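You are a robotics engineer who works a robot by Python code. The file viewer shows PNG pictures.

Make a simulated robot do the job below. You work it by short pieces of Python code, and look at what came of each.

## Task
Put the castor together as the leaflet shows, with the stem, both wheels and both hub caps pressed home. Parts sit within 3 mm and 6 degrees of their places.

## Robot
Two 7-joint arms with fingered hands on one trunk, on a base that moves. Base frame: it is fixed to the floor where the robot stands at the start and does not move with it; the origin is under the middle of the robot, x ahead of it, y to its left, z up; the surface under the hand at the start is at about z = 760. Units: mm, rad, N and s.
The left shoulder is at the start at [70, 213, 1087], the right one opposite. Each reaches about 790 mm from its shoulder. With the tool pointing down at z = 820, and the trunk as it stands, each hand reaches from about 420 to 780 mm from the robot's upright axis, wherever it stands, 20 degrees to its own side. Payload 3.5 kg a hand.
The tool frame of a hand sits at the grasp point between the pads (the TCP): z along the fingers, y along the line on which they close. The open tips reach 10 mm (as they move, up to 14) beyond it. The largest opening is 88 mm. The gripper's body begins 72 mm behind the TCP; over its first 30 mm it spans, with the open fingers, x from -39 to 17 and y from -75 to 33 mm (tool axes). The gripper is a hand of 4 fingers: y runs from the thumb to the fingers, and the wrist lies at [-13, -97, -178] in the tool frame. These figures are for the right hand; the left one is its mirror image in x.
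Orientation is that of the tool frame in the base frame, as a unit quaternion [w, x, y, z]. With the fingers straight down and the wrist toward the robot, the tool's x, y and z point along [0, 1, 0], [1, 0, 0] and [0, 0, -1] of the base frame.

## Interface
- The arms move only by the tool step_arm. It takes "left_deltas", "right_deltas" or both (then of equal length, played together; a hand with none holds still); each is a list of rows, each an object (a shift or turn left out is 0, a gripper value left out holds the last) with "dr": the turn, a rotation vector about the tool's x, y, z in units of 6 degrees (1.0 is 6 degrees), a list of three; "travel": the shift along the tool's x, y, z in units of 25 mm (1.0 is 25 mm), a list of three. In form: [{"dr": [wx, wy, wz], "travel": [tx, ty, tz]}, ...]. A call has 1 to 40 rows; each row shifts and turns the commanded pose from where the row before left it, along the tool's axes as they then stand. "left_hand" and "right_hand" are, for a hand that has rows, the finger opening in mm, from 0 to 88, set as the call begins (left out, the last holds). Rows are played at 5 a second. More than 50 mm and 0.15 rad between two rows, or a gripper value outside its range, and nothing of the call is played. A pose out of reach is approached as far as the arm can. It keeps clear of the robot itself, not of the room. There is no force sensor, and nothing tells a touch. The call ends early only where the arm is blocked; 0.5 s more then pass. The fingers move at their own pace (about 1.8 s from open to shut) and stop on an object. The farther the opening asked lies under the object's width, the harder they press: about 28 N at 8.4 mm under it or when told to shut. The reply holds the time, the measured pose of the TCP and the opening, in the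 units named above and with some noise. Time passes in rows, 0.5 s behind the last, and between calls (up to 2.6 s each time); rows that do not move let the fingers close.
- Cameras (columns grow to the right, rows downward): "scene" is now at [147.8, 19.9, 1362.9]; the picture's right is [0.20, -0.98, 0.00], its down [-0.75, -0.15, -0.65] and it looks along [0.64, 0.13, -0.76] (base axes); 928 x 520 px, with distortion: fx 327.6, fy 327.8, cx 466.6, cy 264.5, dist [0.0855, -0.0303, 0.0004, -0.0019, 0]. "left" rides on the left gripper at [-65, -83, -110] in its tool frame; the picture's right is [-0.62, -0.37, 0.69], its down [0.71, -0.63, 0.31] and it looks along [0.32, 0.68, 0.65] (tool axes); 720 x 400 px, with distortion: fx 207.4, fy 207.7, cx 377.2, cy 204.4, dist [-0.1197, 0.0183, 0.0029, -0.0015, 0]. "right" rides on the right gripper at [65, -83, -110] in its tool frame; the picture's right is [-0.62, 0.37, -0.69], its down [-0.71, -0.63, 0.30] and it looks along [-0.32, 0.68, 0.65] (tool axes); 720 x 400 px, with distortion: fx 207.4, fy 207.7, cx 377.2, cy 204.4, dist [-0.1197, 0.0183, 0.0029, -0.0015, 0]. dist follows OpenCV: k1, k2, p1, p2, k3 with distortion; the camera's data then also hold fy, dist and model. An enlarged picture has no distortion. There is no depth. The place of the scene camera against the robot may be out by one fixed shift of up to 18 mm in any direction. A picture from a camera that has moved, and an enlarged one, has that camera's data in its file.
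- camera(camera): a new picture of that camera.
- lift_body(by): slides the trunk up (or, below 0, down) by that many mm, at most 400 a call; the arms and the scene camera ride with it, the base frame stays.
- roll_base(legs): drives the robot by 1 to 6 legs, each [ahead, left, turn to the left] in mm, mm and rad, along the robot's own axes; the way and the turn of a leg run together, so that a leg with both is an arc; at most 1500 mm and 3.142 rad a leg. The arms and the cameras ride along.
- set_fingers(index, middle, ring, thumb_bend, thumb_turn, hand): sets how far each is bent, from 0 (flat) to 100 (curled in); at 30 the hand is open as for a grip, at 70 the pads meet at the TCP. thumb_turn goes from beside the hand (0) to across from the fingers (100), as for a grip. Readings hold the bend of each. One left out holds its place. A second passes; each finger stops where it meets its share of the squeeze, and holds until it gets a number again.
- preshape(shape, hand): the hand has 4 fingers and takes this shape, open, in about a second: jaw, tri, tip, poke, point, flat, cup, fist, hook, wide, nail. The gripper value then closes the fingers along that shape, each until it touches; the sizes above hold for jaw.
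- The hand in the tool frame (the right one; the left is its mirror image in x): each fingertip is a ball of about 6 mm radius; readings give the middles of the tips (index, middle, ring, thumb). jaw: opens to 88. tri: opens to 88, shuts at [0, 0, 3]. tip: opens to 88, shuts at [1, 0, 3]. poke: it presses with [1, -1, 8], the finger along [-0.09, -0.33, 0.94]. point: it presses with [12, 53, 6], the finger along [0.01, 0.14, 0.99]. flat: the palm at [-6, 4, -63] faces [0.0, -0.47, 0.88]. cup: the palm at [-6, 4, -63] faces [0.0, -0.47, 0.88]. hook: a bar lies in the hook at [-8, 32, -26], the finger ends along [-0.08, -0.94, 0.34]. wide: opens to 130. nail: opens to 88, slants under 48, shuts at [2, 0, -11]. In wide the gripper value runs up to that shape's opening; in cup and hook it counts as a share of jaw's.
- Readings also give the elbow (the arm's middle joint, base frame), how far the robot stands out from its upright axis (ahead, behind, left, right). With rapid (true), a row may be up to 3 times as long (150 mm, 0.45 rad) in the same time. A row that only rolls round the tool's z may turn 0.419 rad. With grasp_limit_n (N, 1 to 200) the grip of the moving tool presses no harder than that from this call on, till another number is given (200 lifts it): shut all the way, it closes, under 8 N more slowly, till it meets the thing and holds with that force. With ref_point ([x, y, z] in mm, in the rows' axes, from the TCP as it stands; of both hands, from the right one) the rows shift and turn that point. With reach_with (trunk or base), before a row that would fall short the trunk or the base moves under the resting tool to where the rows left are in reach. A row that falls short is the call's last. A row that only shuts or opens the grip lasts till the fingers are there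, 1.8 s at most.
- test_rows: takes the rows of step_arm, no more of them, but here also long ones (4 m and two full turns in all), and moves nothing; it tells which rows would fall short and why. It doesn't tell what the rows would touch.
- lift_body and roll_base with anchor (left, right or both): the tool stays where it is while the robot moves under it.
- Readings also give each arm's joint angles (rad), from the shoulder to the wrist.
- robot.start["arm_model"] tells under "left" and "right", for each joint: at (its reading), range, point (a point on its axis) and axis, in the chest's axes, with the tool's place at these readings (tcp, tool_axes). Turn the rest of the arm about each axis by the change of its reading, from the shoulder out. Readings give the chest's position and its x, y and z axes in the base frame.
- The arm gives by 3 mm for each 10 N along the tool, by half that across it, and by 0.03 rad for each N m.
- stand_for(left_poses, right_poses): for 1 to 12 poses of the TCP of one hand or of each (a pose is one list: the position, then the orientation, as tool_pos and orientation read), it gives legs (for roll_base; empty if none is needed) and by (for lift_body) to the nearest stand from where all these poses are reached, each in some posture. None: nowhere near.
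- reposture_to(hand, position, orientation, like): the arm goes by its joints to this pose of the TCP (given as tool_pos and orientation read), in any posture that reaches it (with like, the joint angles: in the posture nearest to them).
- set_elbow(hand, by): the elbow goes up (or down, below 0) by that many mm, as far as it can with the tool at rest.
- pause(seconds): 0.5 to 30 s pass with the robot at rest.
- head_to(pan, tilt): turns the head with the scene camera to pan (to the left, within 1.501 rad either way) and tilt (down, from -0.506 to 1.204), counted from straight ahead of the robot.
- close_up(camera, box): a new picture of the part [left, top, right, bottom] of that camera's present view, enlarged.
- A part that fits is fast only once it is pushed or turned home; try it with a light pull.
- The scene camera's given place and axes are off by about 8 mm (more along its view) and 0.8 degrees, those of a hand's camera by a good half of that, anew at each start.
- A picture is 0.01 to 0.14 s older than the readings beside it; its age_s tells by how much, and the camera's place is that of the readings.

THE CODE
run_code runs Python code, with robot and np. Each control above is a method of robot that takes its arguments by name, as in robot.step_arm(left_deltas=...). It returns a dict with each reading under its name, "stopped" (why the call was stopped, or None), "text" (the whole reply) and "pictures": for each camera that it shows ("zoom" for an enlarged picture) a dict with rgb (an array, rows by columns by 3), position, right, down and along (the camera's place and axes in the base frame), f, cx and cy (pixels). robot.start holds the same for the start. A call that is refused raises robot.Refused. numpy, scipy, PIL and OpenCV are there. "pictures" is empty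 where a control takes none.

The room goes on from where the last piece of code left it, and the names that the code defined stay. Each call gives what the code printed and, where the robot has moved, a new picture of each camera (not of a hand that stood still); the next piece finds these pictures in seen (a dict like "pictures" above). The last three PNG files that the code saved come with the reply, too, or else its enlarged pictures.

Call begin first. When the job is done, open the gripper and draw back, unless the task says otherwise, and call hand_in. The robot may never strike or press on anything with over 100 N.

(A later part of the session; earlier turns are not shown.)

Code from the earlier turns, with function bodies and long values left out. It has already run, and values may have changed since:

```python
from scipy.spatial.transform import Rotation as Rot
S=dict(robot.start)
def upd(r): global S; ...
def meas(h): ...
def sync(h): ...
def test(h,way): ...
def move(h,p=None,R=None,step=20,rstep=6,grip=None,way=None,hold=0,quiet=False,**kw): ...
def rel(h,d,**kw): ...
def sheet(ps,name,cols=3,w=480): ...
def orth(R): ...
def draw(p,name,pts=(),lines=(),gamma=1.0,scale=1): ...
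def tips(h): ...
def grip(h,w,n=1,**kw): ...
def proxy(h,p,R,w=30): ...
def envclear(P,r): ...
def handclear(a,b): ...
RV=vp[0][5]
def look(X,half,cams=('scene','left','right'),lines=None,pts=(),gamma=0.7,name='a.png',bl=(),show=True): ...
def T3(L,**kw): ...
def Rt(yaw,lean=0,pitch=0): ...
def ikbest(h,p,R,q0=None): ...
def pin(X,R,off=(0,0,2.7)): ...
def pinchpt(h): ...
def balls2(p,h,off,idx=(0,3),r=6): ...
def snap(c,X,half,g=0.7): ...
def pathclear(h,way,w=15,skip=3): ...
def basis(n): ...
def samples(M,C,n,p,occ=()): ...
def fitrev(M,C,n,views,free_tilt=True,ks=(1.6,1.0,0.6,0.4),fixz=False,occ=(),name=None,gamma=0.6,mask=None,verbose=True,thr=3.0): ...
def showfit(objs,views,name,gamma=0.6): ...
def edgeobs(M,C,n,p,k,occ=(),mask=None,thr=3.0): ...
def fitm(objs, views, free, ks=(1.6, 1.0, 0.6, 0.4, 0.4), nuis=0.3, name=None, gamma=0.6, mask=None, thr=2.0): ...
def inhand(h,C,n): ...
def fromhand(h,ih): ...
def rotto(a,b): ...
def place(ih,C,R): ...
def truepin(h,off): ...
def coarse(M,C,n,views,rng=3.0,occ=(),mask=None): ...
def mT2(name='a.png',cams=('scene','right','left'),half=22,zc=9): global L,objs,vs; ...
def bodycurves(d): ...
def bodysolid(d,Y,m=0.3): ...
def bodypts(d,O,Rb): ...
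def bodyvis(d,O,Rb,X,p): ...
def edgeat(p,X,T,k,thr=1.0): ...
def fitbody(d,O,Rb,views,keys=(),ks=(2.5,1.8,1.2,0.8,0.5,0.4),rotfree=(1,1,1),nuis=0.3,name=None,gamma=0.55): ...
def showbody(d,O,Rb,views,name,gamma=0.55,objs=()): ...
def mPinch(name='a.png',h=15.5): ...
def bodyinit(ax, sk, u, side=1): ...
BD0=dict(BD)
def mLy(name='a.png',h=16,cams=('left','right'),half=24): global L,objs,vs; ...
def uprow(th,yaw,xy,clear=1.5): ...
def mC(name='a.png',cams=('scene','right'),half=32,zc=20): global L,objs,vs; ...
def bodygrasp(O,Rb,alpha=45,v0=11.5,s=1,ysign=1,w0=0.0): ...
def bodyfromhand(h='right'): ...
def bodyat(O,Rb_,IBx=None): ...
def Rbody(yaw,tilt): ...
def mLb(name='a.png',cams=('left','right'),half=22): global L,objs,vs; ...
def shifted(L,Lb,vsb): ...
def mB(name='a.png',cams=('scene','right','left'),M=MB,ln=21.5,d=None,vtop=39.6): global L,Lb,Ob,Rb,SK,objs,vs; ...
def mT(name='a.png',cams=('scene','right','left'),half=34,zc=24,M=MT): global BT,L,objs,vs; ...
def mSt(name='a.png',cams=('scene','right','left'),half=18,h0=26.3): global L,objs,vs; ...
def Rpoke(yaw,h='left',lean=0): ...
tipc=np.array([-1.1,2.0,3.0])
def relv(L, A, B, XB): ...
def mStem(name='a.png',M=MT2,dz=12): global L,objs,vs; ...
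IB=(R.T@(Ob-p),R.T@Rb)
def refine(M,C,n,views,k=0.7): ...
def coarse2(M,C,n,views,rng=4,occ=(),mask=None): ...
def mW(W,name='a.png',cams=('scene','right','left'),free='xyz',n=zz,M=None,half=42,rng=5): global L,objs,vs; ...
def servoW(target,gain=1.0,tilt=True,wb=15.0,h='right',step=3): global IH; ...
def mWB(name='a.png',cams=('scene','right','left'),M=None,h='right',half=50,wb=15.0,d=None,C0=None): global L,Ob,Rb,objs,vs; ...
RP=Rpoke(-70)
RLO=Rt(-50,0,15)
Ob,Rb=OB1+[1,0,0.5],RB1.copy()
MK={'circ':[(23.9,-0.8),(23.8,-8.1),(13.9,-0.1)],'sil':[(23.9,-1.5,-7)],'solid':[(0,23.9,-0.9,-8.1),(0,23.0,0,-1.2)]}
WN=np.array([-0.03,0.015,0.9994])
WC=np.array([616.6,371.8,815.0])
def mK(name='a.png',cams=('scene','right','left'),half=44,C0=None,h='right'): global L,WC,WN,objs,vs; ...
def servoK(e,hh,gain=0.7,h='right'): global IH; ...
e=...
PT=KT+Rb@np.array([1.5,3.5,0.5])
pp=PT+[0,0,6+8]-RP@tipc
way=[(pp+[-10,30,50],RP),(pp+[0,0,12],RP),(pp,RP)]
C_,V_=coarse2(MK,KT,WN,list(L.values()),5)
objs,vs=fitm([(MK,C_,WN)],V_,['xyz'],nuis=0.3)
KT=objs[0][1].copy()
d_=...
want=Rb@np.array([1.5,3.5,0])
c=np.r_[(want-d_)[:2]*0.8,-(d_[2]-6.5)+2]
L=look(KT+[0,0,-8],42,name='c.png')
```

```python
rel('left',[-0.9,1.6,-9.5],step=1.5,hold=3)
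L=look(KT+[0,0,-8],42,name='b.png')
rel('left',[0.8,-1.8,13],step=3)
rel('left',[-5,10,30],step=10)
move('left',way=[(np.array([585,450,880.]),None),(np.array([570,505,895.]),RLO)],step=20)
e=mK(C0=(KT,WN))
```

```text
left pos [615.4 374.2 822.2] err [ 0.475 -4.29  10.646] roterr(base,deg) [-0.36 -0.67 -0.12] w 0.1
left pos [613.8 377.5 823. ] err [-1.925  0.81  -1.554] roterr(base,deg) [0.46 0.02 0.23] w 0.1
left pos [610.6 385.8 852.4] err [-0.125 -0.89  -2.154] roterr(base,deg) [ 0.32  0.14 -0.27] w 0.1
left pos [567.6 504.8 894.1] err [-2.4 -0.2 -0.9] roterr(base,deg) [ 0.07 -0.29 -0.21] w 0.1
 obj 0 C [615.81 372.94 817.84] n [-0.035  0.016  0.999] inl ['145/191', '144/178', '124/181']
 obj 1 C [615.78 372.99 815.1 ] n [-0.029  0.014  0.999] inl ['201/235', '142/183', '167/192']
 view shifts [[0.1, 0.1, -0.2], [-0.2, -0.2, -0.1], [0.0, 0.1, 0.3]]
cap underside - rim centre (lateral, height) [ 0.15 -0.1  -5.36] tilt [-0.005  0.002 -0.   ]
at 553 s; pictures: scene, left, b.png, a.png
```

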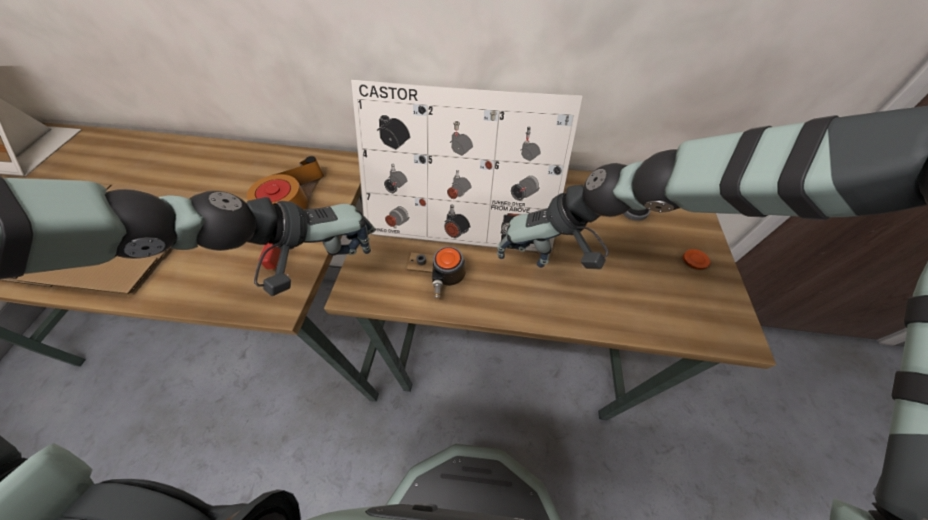

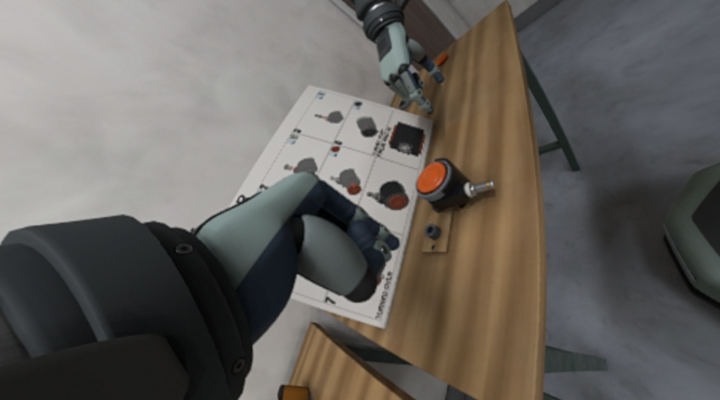

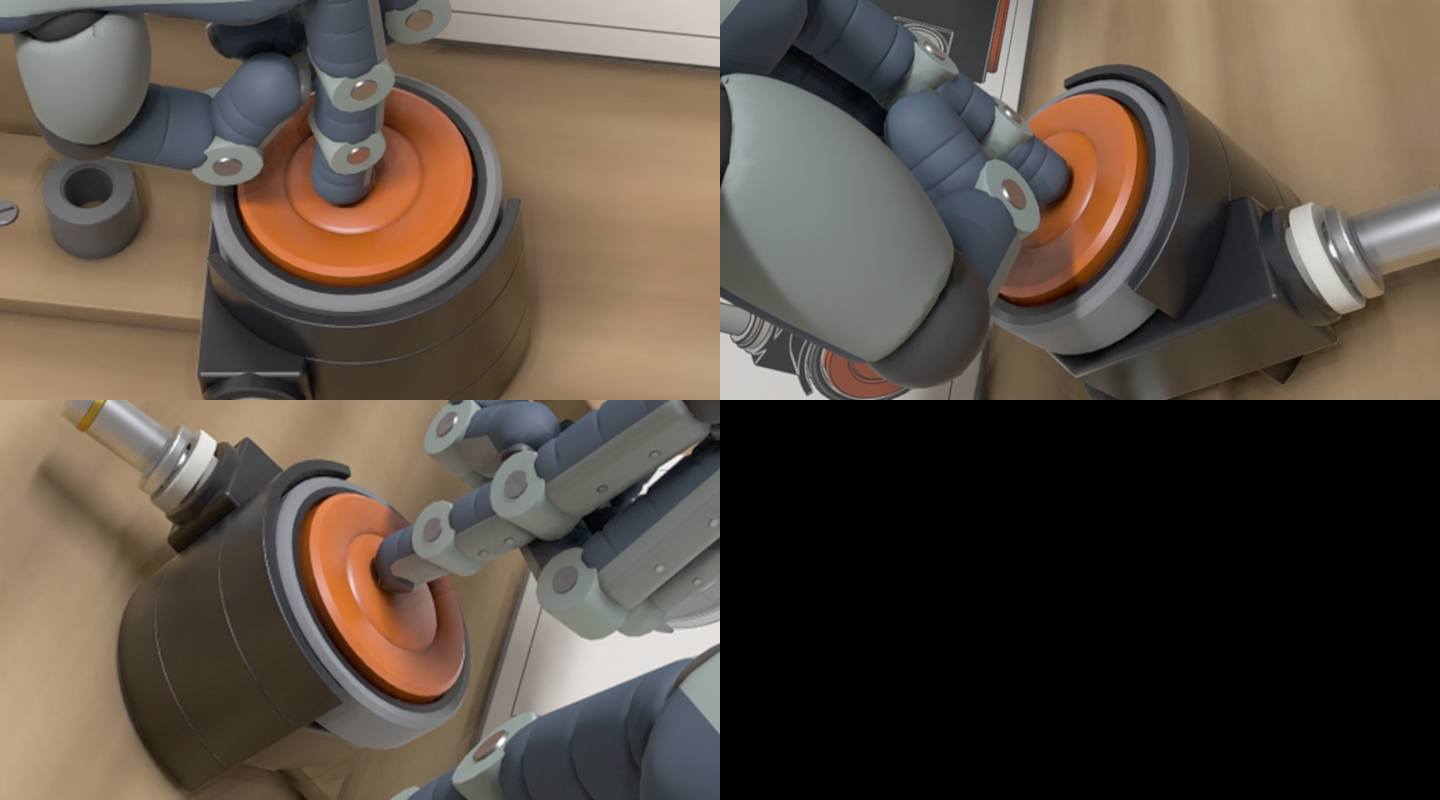

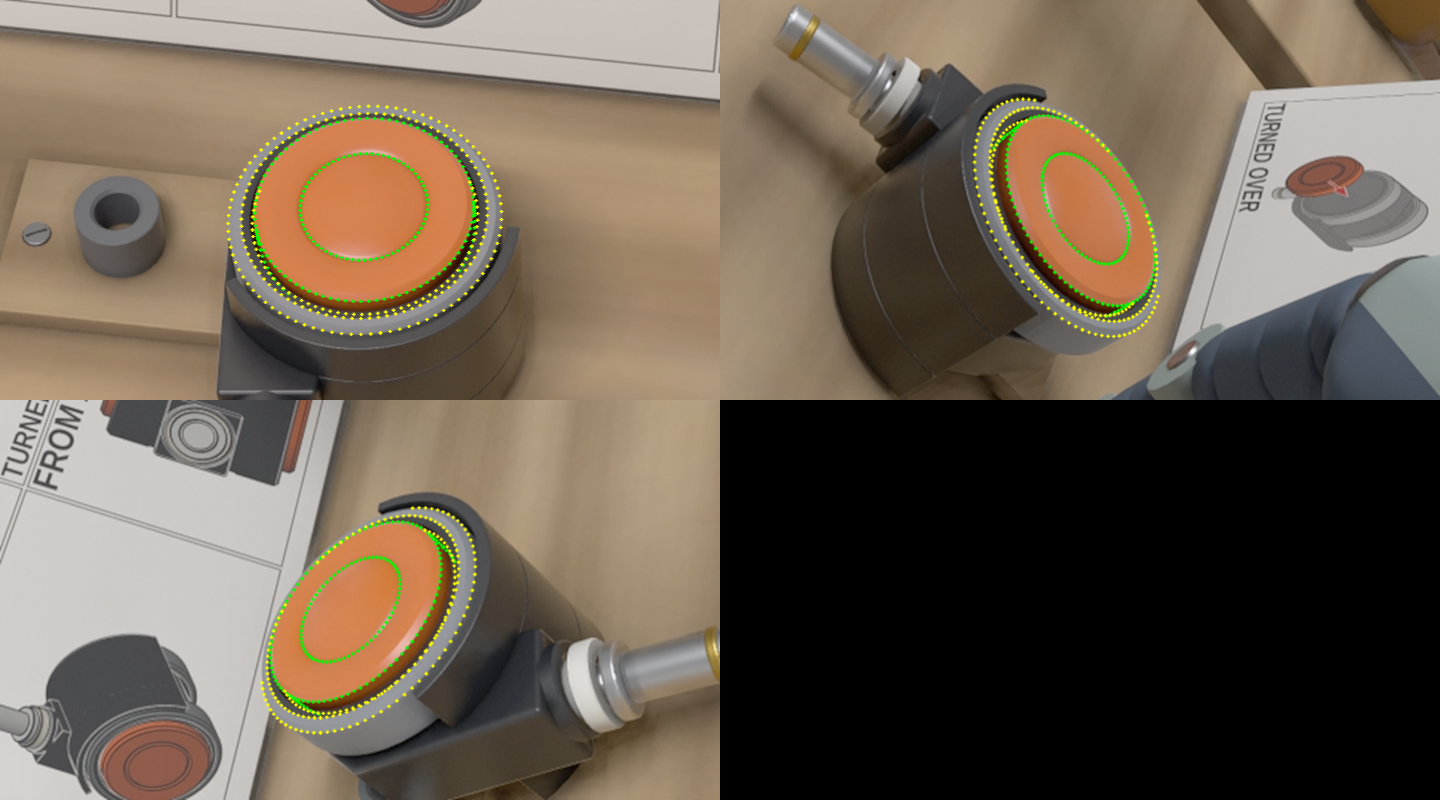

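```python
def chk(h,p,R,sh=(0,0,0),w=70):
    q,e,mg=ikbest(h,np.array(p,float)-sh,R);return (round(float(e),3),round(float(mg),2),np.round(envclear(*[a[3:] for a in proxy(h,np.array(p,float),R,w)])).tolist())
for sh in ([0,0,0],[0,-80,0],[0,-150,0]):
    print('shift',sh)
    for lean in (15,22,30,40):
        print(' L start',lean,chk('left',[618,372,809],Rt(2,lean),sh),' end',[chk('left',[600,250,795],Rt(yw,lean-90),sh) for yw in (0,-15)])
    for lean in (50,60,68):
        print(' R start',lean,[chk('right',[600,232,795],Rt(yw,lean),sh) for yw in (0,-15)],' end',[chk('right',[600,232,795],Rt(yw,lean-90),sh)[:2] for yw in (0,20,45,70,90)])
```

```text
shift [0, 0, 0]
 L start 15 (0.0, 0.38, [60.0, 41.0])  end [(0.0, 0.82, [10.0, 29.0]), (0.0, 0.99, [10.0, 23.0])]
 L start 22 (0.0, 0.28, [59.0, 40.0])  end [(0.0, 0.76, [15.0, 32.0]), (0.001, 0.93, [15.0, 25.0])]
 L start 30 (0.002, 0.17, [58.0, 39.0])  end [(0.0, 0.69, [20.0, 34.0]), (0.002, 0.86, [20.0, 27.0])]
 L start 40 (0.002, 0.06, [55.0, 37.0])  end [(0.002, 0.64, [26.0, 37.0]), (0.0, 0.78, [26.0, 30.0])]
 R start 50 [(0.0, 0.59, [26.0, 33.0]), (0.002, 0.47, [26.0, 42.0])]  end [(0.04, 0.01), (0.002, 0.11), (0.0, 0.42), (0.0, 0.45), (0.0, 0.51)]
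 R start 60 [(0.0, 0.66, [20.0, 30.0]), (0.0, 0.53, [20.0, 39.0])]  end [(0.0, 0.1), (0.0, 0.26), (0.0, 0.55), (0.0, 0.51), (0.001, 0.58)]
 R start 68 [(0.001, 0.73, [15.0, 28.0]), (0.0, 0.59, [15.0, 37.0])]  end [(0.0, 0.21), (0.0, 0.39), (0.0, 0.56), (0.0, 0.57), (0.0, 0.67)]
shift [0, -80, 0]
 L start 15 (0.0, 0.56, [60.0, 41.0])  end [(0.0, 0.79, [10.0, 29.0]), (0.0, 0.98, [10.0, 23.0])]
 L start 22 (0.002, 0.46, [59.0, 40.0])  end [(0.0, 0.72, [15.0, 32.0]), (0.0, 0.92, [15.0, 25.0])]
 L start 30 (0.002, 0.34, [58.0, 39.0])  end [(0.001, 0.65, [20.0, 34.0]), (0.0, 0.84, [20.0, 27.0])]
 L start 40 (0.002, 0.2, [55.0, 37.0])  end [(0.001, 0.58, [26.0, 37.0]), (0.0, 0.75, [26.0, 30.0])]
 R start 50 [(0.0, 0.64, [26.0, 33.0]), (0.0, 0.55, [26.0, 42.0])]  end [(0.352, 0.01), (0.058, 0.01), (0.0, 0.25), (0.0, 0.6), (0.0, 0.6)]
 R start 60 [(0.001, 0.69, [20.0, 30.0]), (0.0, 0.59, [20.0, 39.0])]  end [(0.126, 0.01), (0.002, 0.1), (0.0, 0.4), (0.0, 0.65), (0.0, 0.68)]
 R start 68 [(0.002, 0.75, [15.0, 28.0]), (0.0, 0.65, [15.0, 37.0])]  end [(0.002, 0.05), (0.0, 0.21), (0.0, 0.52), (0.0, 0.7), (0.0, 0.76)]
shift [0, -150, 0]
 L start 15 (0.0, 0.55, [60.0, 41.0])  end [(0.001, 0.82, [10.0, 29.0]), (0.001, 1.03, [10.0, 23.0])]
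 L start 22 (0.002, 0.57, [59.0, 40.0])  end [(0.001, 0.76, [15.0, 32.0]), (0.0, 0.96, [15.0, 25.0])]
 L start 30 (0.0, 0.48, [58.0, 39.0])  end [(0.0, 0.68, [20.0, 34.0]), (0.0, 0.88, [20.0, 27.0])]
 L start 40 (0.0, 0.34, [55.0, 37.0])  end [(0.0, 0.59, [26.0, 37.0]), (0.0, 0.77, [26.0, 30.0])]
 R start 50 [(0.002, 0.74, [26.0, 33.0]), (0.0, 0.68, [26.0, 42.0])]  end [(0.033, 0.01), (0.0, 0.19), (0.0, 0.14), (0.0, 0.53), (0.0, 0.62)]
 R start 60 [(0.0, 0.78, [20.0, 30.0]), (0.0, 0.7, [20.0, 39.0])]  end [(0.002, 0.1), (0.086, 0.01), (0.0, 0.26), (0.0, 0.52), (0.002, 0.61)]
 R start 68 [(0.002, 0.83, [15.0, 28.0]), (0.0, 0.75, [15.0, 37.0])]  end [(0.269, 0.01), (0.002, 0.07), (0.0, 0.33), (0.002, 0.53), (0.0, 0.59)]
at 553 s; pictures: none, as the robot has not moved
```

```python
def mA(name='a.png',cams=('scene','right','left'),half=55,reg=True,rng=6):
    # pose of the assembly with wheel 1 and cap 1 on its +w side
    global Ob,Rb,vs,L
    L=look(Ob+Rb@np.array([0,8,0]),half,cams=cams,show=False);V_=list(L.values())
    K=Ob+28.5*Rb[:,2]
    if reg:
        vis=[p for p in V_ if (p['position']-K)@Rb[:,2]>0.25*np.linalg.norm(p['position']-K)]
        if len(vis)>=2:
            K2,vis2=coarse2(MK,K,Rb[:,2],vis,rng);Ob=Ob+K2-K
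            V_=[vis2[[id(q) for q in vis].index(id(p))] if any(p is q for q in vis) else p for p in V_]
    _,Ob,Rb,vs=fitbody(BD0,Ob,Rb,V_,ks=(3,2.2,1.6,1.2,0.8,0.5,0.4),nuis=0.2)
    showbody(BD0,Ob,Rb,vs,name,objs=[(MK,Ob+28.5*Rb[:,2],Rb[:,2])])
mA(name='b.png')
def bframe(Rb_,lean,zs,ls,yv):
    # tool z = -(cos*zs + sin*ls), tool y = yv (all body-frame vectors)
    a=np.radians(lean);z=-(np.cos(a)*np.array(zs,float)+np.sin(a)*np.array(ls,float));y=np.array(yv,float)
    return orth(Rb_@np.stack([np.cross(y,z),y,z],1))
RG=bframe(Rb,27,[0,0,1],[-1,0,0],[0,-1,0]);GP=np.array([0.5,2.3,18.0])
pg=pin(Ob+Rb@GP,RG,[-1.2,0.4,3.2])
print(RG.round(3),pg)
upd(robot.preshape(shape='tri',hand='left'))
sync('left')
way=[(np.array([590,420,880.]),Rt(-20,10)),(pg+[-6,-8,45],RG),(pg+[0,-4,24],RG)]
pr,Rr=meas('right')
pc_=pathclear('left',way,78);print(pc_,test('left',way)[:150],handclear(proxy('left',pg,RG,78),proxy('right',pr,Rr,60)))
```

```text
body O [617.29 372.71 788.85] u [-0.078  0.997 -0.021] v [-0.996 -0.079 -0.034] w [-0.036  0.018  0.999] inl 420 / 538 shifts [[0.0, 0.2, 0.2], [0.1, -0.3, -0.0], [-0.1, 0.2, -0.2]]
[[-0.086  0.996 -0.004]
 [ 0.896  0.079  0.436]
 [ 0.435  0.034 -0.9  ]] [613.825 373.    810.134]
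[[131.0, 103.0], [103.0, 69.0], [82.0, 54.0]] every row is in reach
left fingertips at the last pose, as now bent (base frame): [[666.0, 369.0, 829.0], [663.0, 382.0, 834.0], [609.0, 368.0, 884.0] 21.76789350335305
at 554 s; pictures: scene, left, b.png
```

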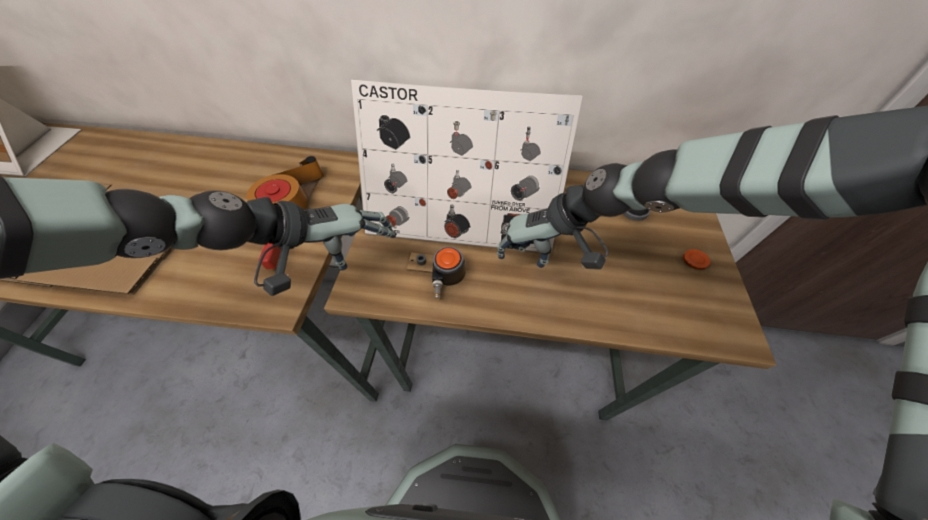

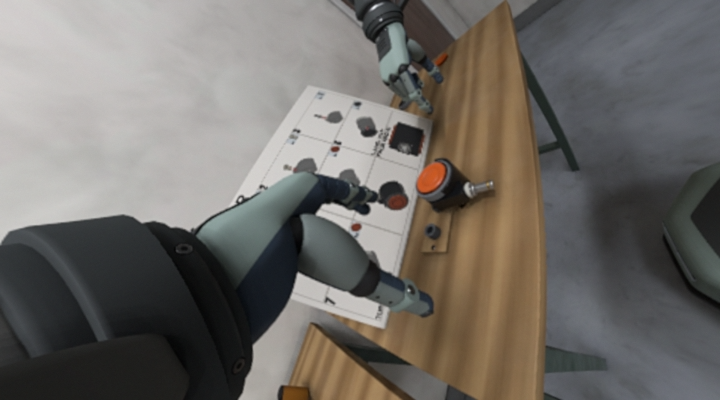

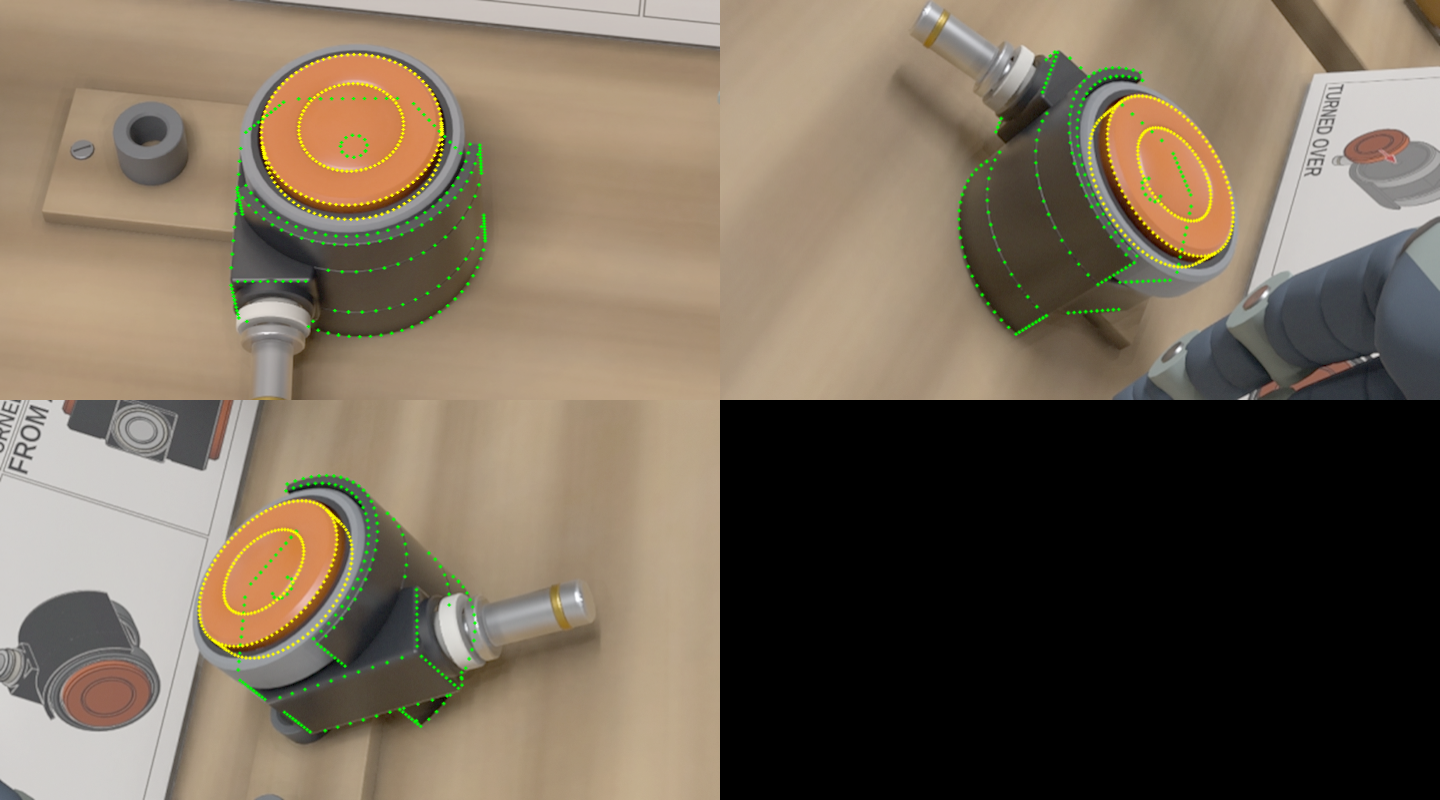

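```python
sync('right')
wr=[(np.array([600,130,860.]),Rt(65)),(np.array([640,55,835.]),RV)]
pc2=pathclear('right',wr,60);print(pc2,test('right',wr)[:50])
if min(min(a) for a in pc2)>20:
    move('right',way=wr,step=22)
    move('left',way=way,step=16,rstep=4,grip=78,hold=1)
    mA()
    print(((tips('left')-Ob)@Rb).round(1))
    L=look(Ob+[0,0,25],60,bl=('left',),name='b.png')
```

```text
[[102.0, 90.0], [60.0, 58.0]] every row is in reach
right fingertips at the last
right pos [639.3  55.2 835.3] err [-0.7  0.2  0.3] roterr(base,deg) [ 0.18 -0.14 -0.29] w 59.5
left pos [616.4 371.  833.3] err [ 2.575  2.    -0.834] roterr(base,deg) [0.29 0.26 0.07] w 79.6
body O [616.76 372.24 787.96] u [-0.078  0.997 -0.02 ] v [-0.996 -0.079 -0.033] w [-0.034  0.017  0.999] inl 407 / 558 shifts [[-0.1, 0.0, 0.0], [0.3, 0.0, -0.8], [-0.2, -0.0, 0.8]]
[[ -6.1 -43.7  37.7]
 [  5.3 -46.6  45.8]
 [ -4.9   4.9  95.5]
 [ -0.1  45.   42.8]]
at 564 s; pictures: scene, right, left, a.png, b.png
```

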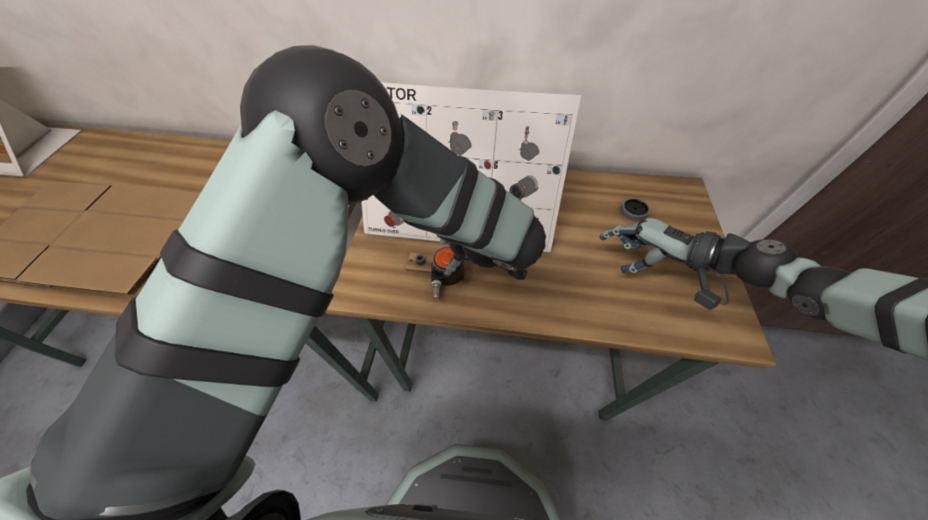

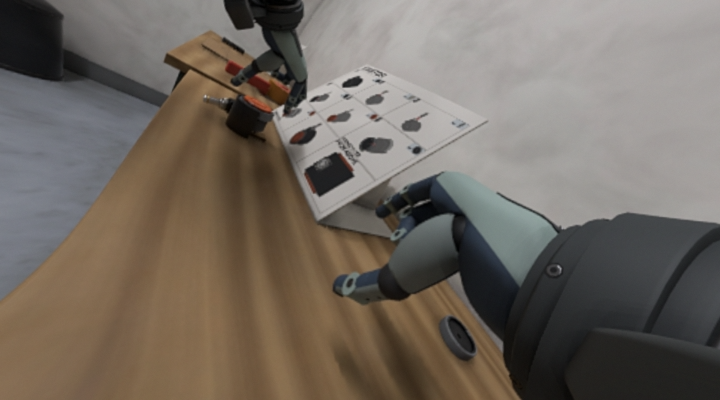

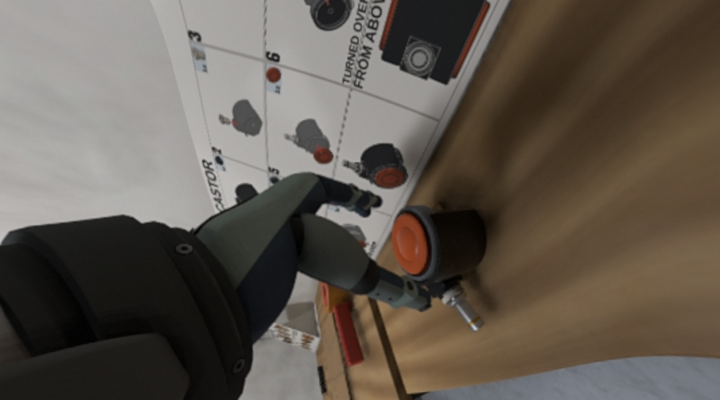

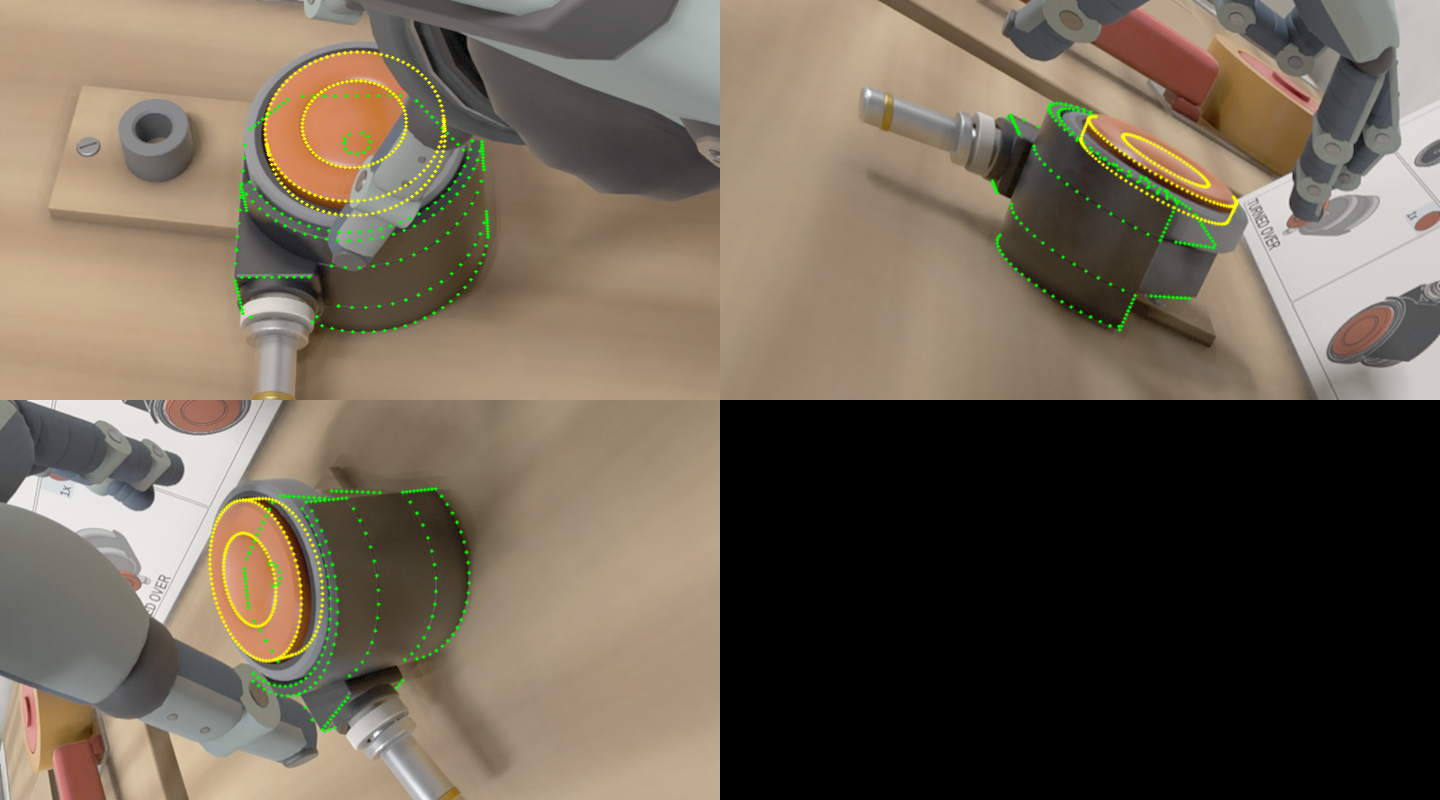

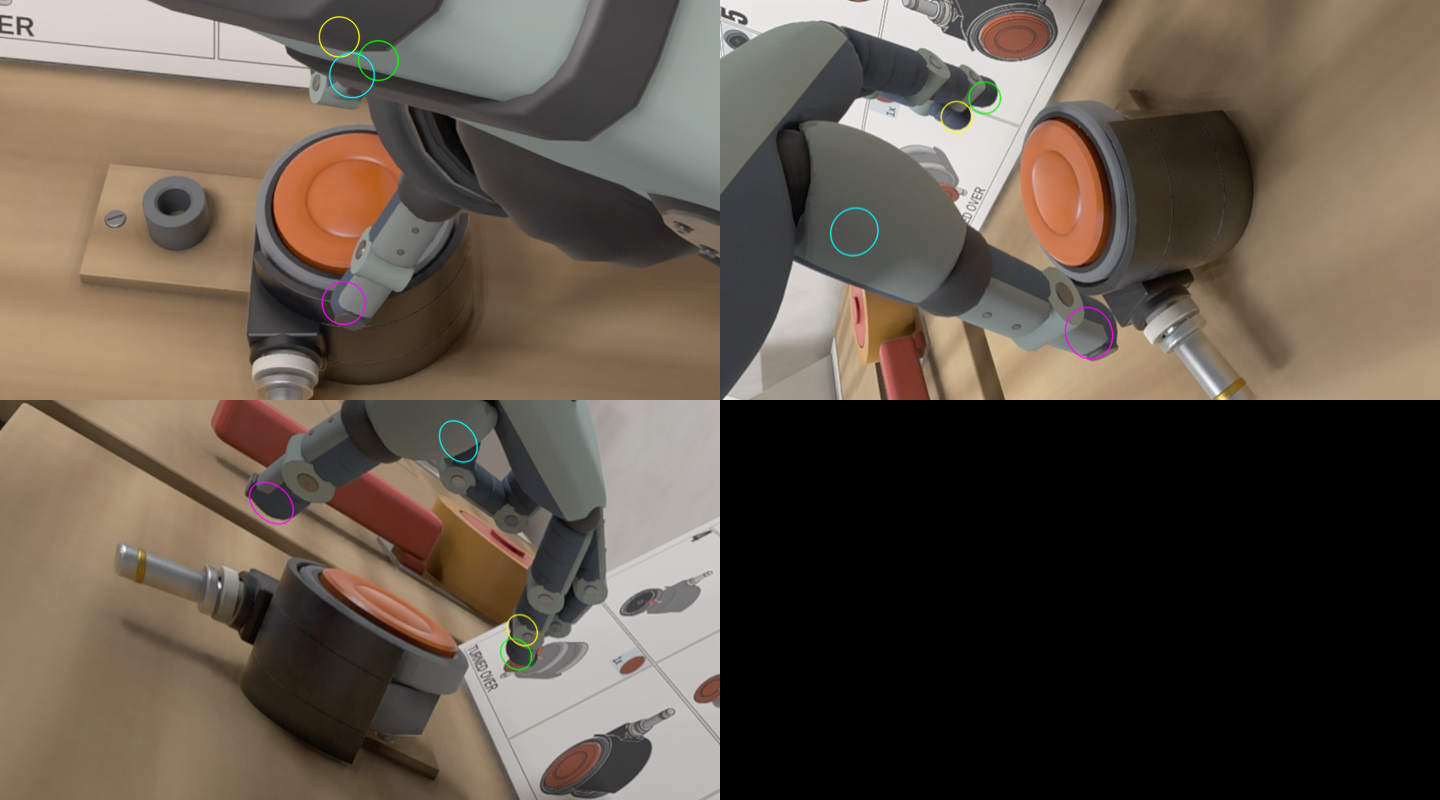

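```python
rel('left',Rb@np.array([0.6,2.0,-23.7]),step=6,hold=1)
grip('left',71,3)
mA()
print(((tips('left')-Ob)@Rb).round(1))
L=look(Ob+[0,0,15],46,cams=('left','right'),bl=('left',),name='b.png')
```

```text
left pos [615.5 371.4 808.6] err [ 2.902  2.36  -1.774] roterr(base,deg) [0.28 0.22 0.23] w 79.6
left w 75.8 [[-6.7, 40.4, 4.3], [7.6, 40.2, 2.6], [20.5, -6.1, -45.9], [0.1, -41.8, 2.6]] [36.0, 38.0, 95.0, 36.0, 98.0]
body O [618.79 373.52 787.33] u [-0.114  0.993 -0.026] v [-0.993 -0.115 -0.028] w [-0.031  0.023  0.999] inl 369 / 543 shifts [[0.3, 0.4, 0.3], [0.4, -0.2, -0.9], [-0.7, -0.1, 0.5]]
[[ -7.4 -37.4  14.6]
 [  4.4 -37.5  22.7]
 [ -5.2   9.2  71.6]
 [  0.5  44.6  19.1]]
at 567 s; pictures: scene, left, a.png, b.png
```

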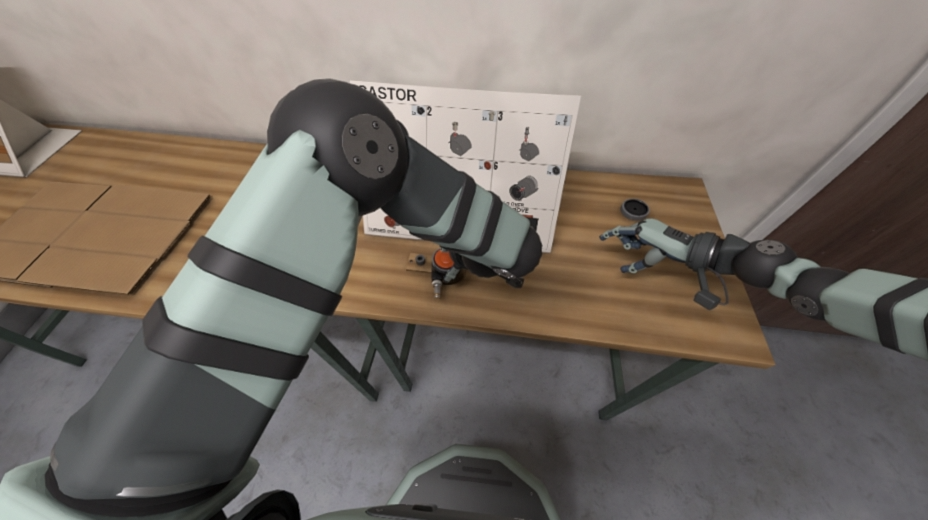

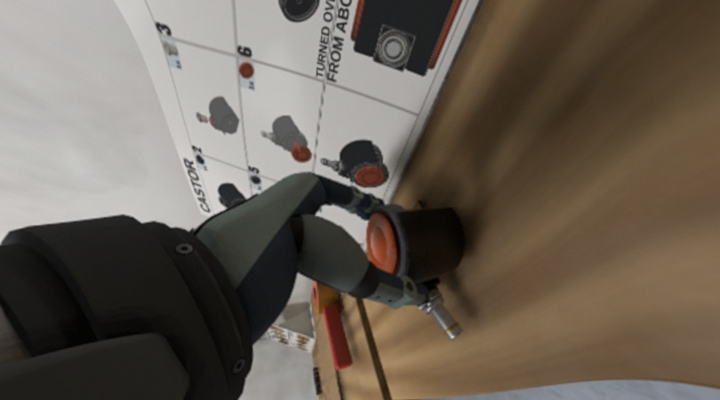

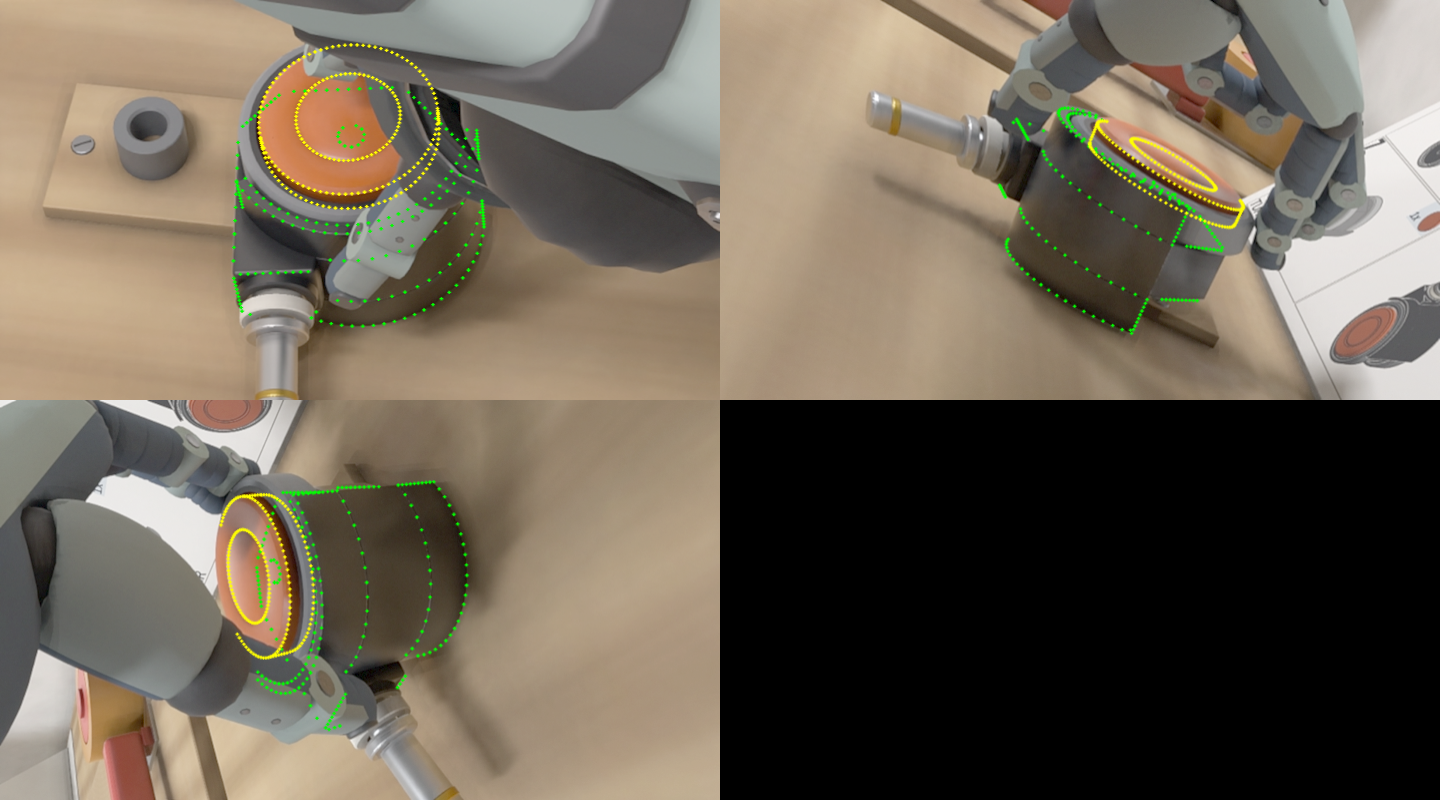

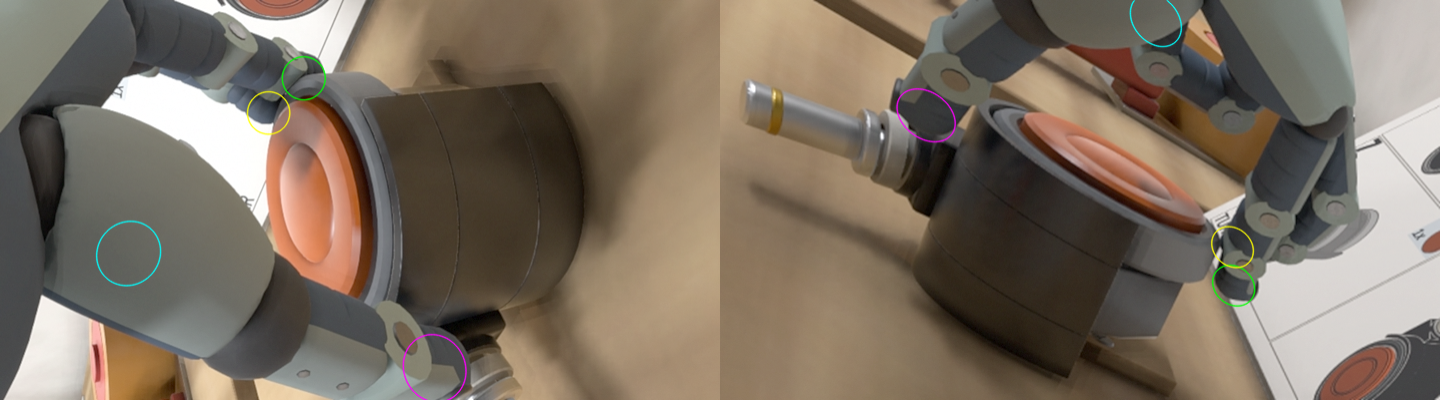

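```python
rel('left',Rb@np.array([1.2,-1.0,-0.5]),hold=1)
grip('left',0,7,grasp_limit_n=8)
mA(name='b.png')
print(((tips('left')-Ob)@Rb).round(1))
def setIB(h):
    global IB
    p,R=meas(h);new=(R.T@(Ob-p),R.T@Rb)
    print('in hand',new[0].round(1),'change',(new[0]-IB[0]).round(1),np.degrees(Rot.from_matrix(IB[1].T@new[1]).as_rotvec()).round(1));IB=new
setIB('left')
rel('left',[-2,0,9],step=2.5,hold=1)
Ob,Rb=bodyfromhand('left');mA();setIB('left')
print(((tips('left')-Ob)@Rb).round(1))
```

```text
left pos [617.1 372.1 808.8] err [ 3.63   1.764 -1.071] roterr(base,deg) [0.19 0.16 0.13] w 72.6
left w 29.0 [[-7.7, 16.1, 3.0], [7.6, 22.9, 2.9], [20.5, -3.4, -52.9], [-1.2, -17.2, 1.8]] [61.0, 55.0, 100.0, 57.0, 100.0]
body O [614.95 368.76 790.23] u [-0.186  0.982 -0.011] v [-0.982 -0.186  0.031] w [0.029 0.016 0.999] inl 266 / 393 shifts [[0.1, 0.0, 0.1], [0.2, 0.1, 0.4], [-0.3, -0.2, -0.5]]
[[ -4.7 -18.   13.6]
 [  8.1 -25.8  21.1]
 [ -2.4   5.2  74.9]
 [  4.2  14.7  15.6]]
in hand [-10.9  -3.1  15.3] change [ 0.1 -5.4  6.6] [-44.6  58.3  79.2]
left pos [613.8 373.4 818.7] err [ 2.33   3.064 -0.171] roterr(base,deg) [0.28 0.22 0.23] w 20.9
body O [612.8  369.86 805.18] u [-0.194  0.981 -0.021] v [-0.981 -0.194  0.014] w [0.009 0.023 1.   ] inl 243 / 403 shifts [[-0.9, 0.1, -0.5], [-0.1, 0.3, 0.9], [1.0, -0.5, -0.4]]
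in hand [-9.  -1.7 10.6] change [ 1.9  1.4 -4.7] [-1.1  0.5  0.3]
[[ -3.6 -13.2   8. ]
 [  9.1 -21.6  15.3]
 [ -2.    6.7  70.3]
 [  4.2  12.7  10.7]]
at 572 s; pictures: scene, left, b.png, a.png
```

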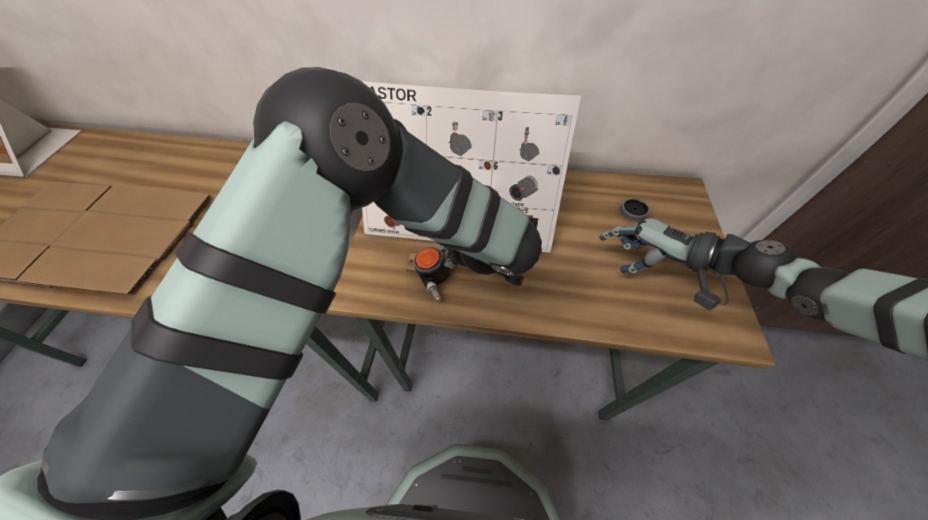

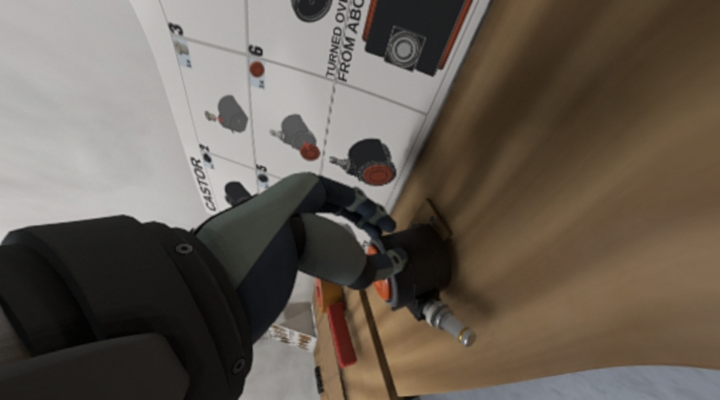

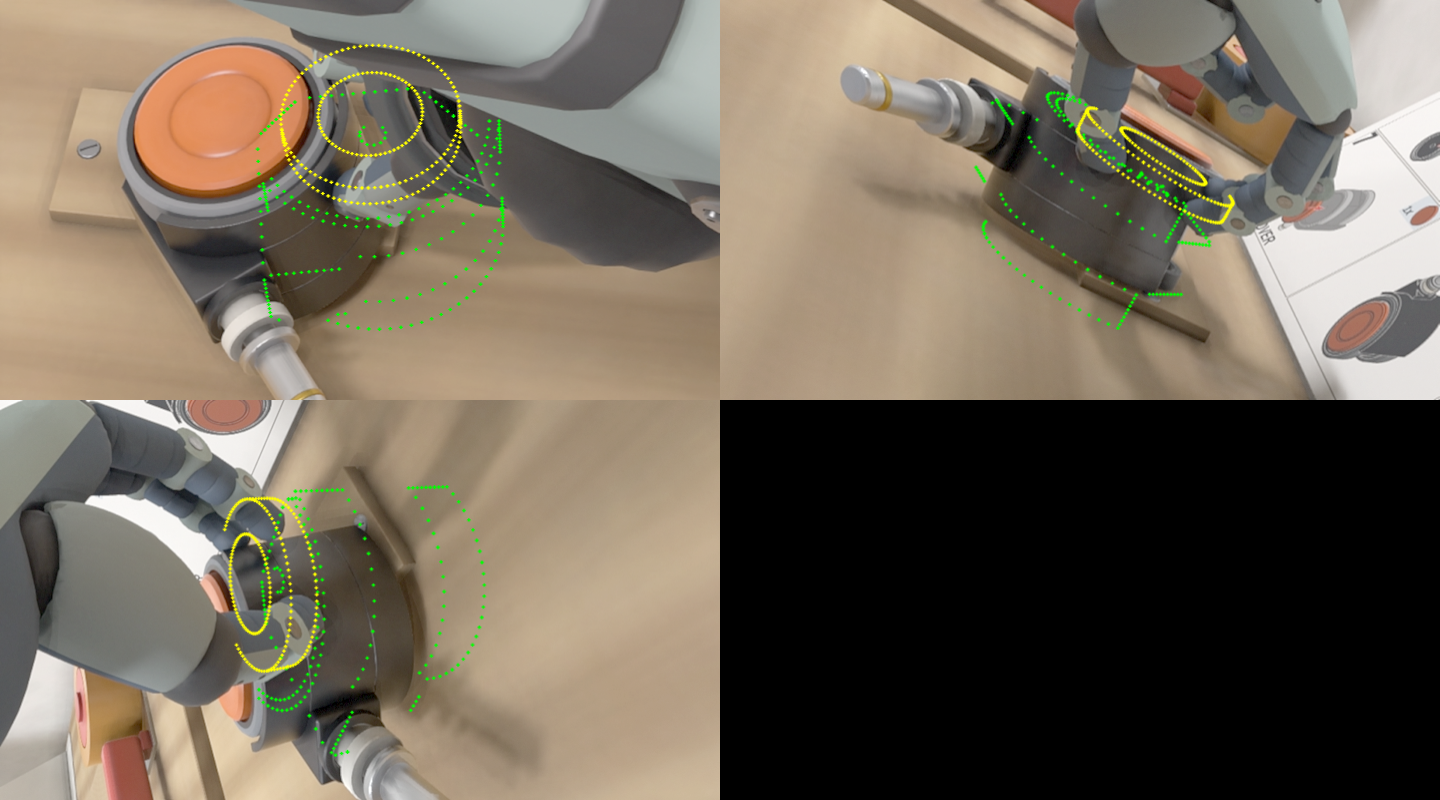

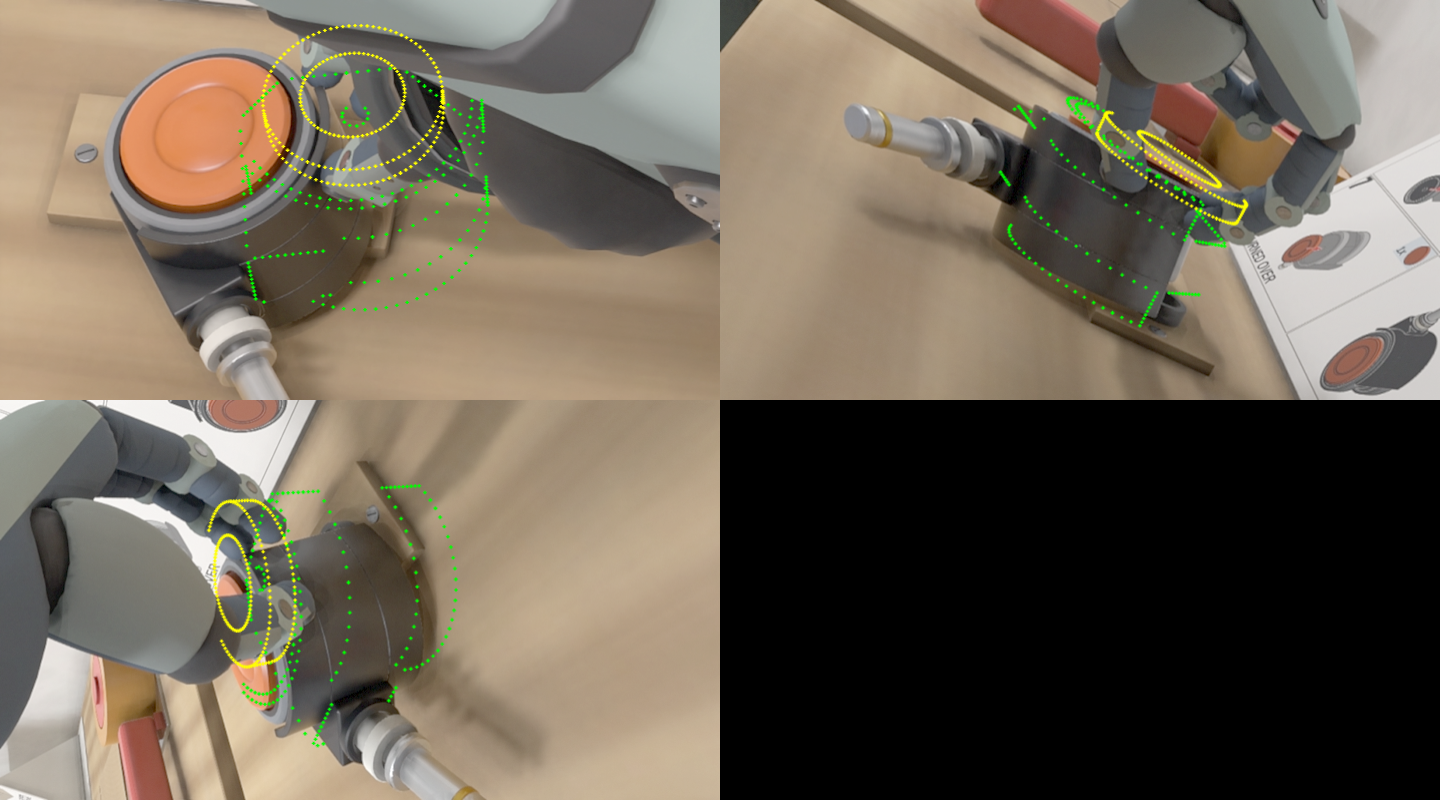

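```python
print(S['left_gripper_width'],S['left_fingertips'],tips('left'))
K0=np.array([612,402,822.])
L=look(K0-[0,0,25],62,gamma=0.6)
```

```text
20.9 [[-7.5, 12.1, 3.0], [7.8, 19.4, 3.1], [21.0, -5.2, -53.3], [-1.4, -14.3, 1.9]] [[626.485 369.021 813.082]
 [632.411 383.344 819.947]
 [607.246 368.239 875.615]
 [599.662 371.803 815.938]]
at 572 s; pictures: a.png
```

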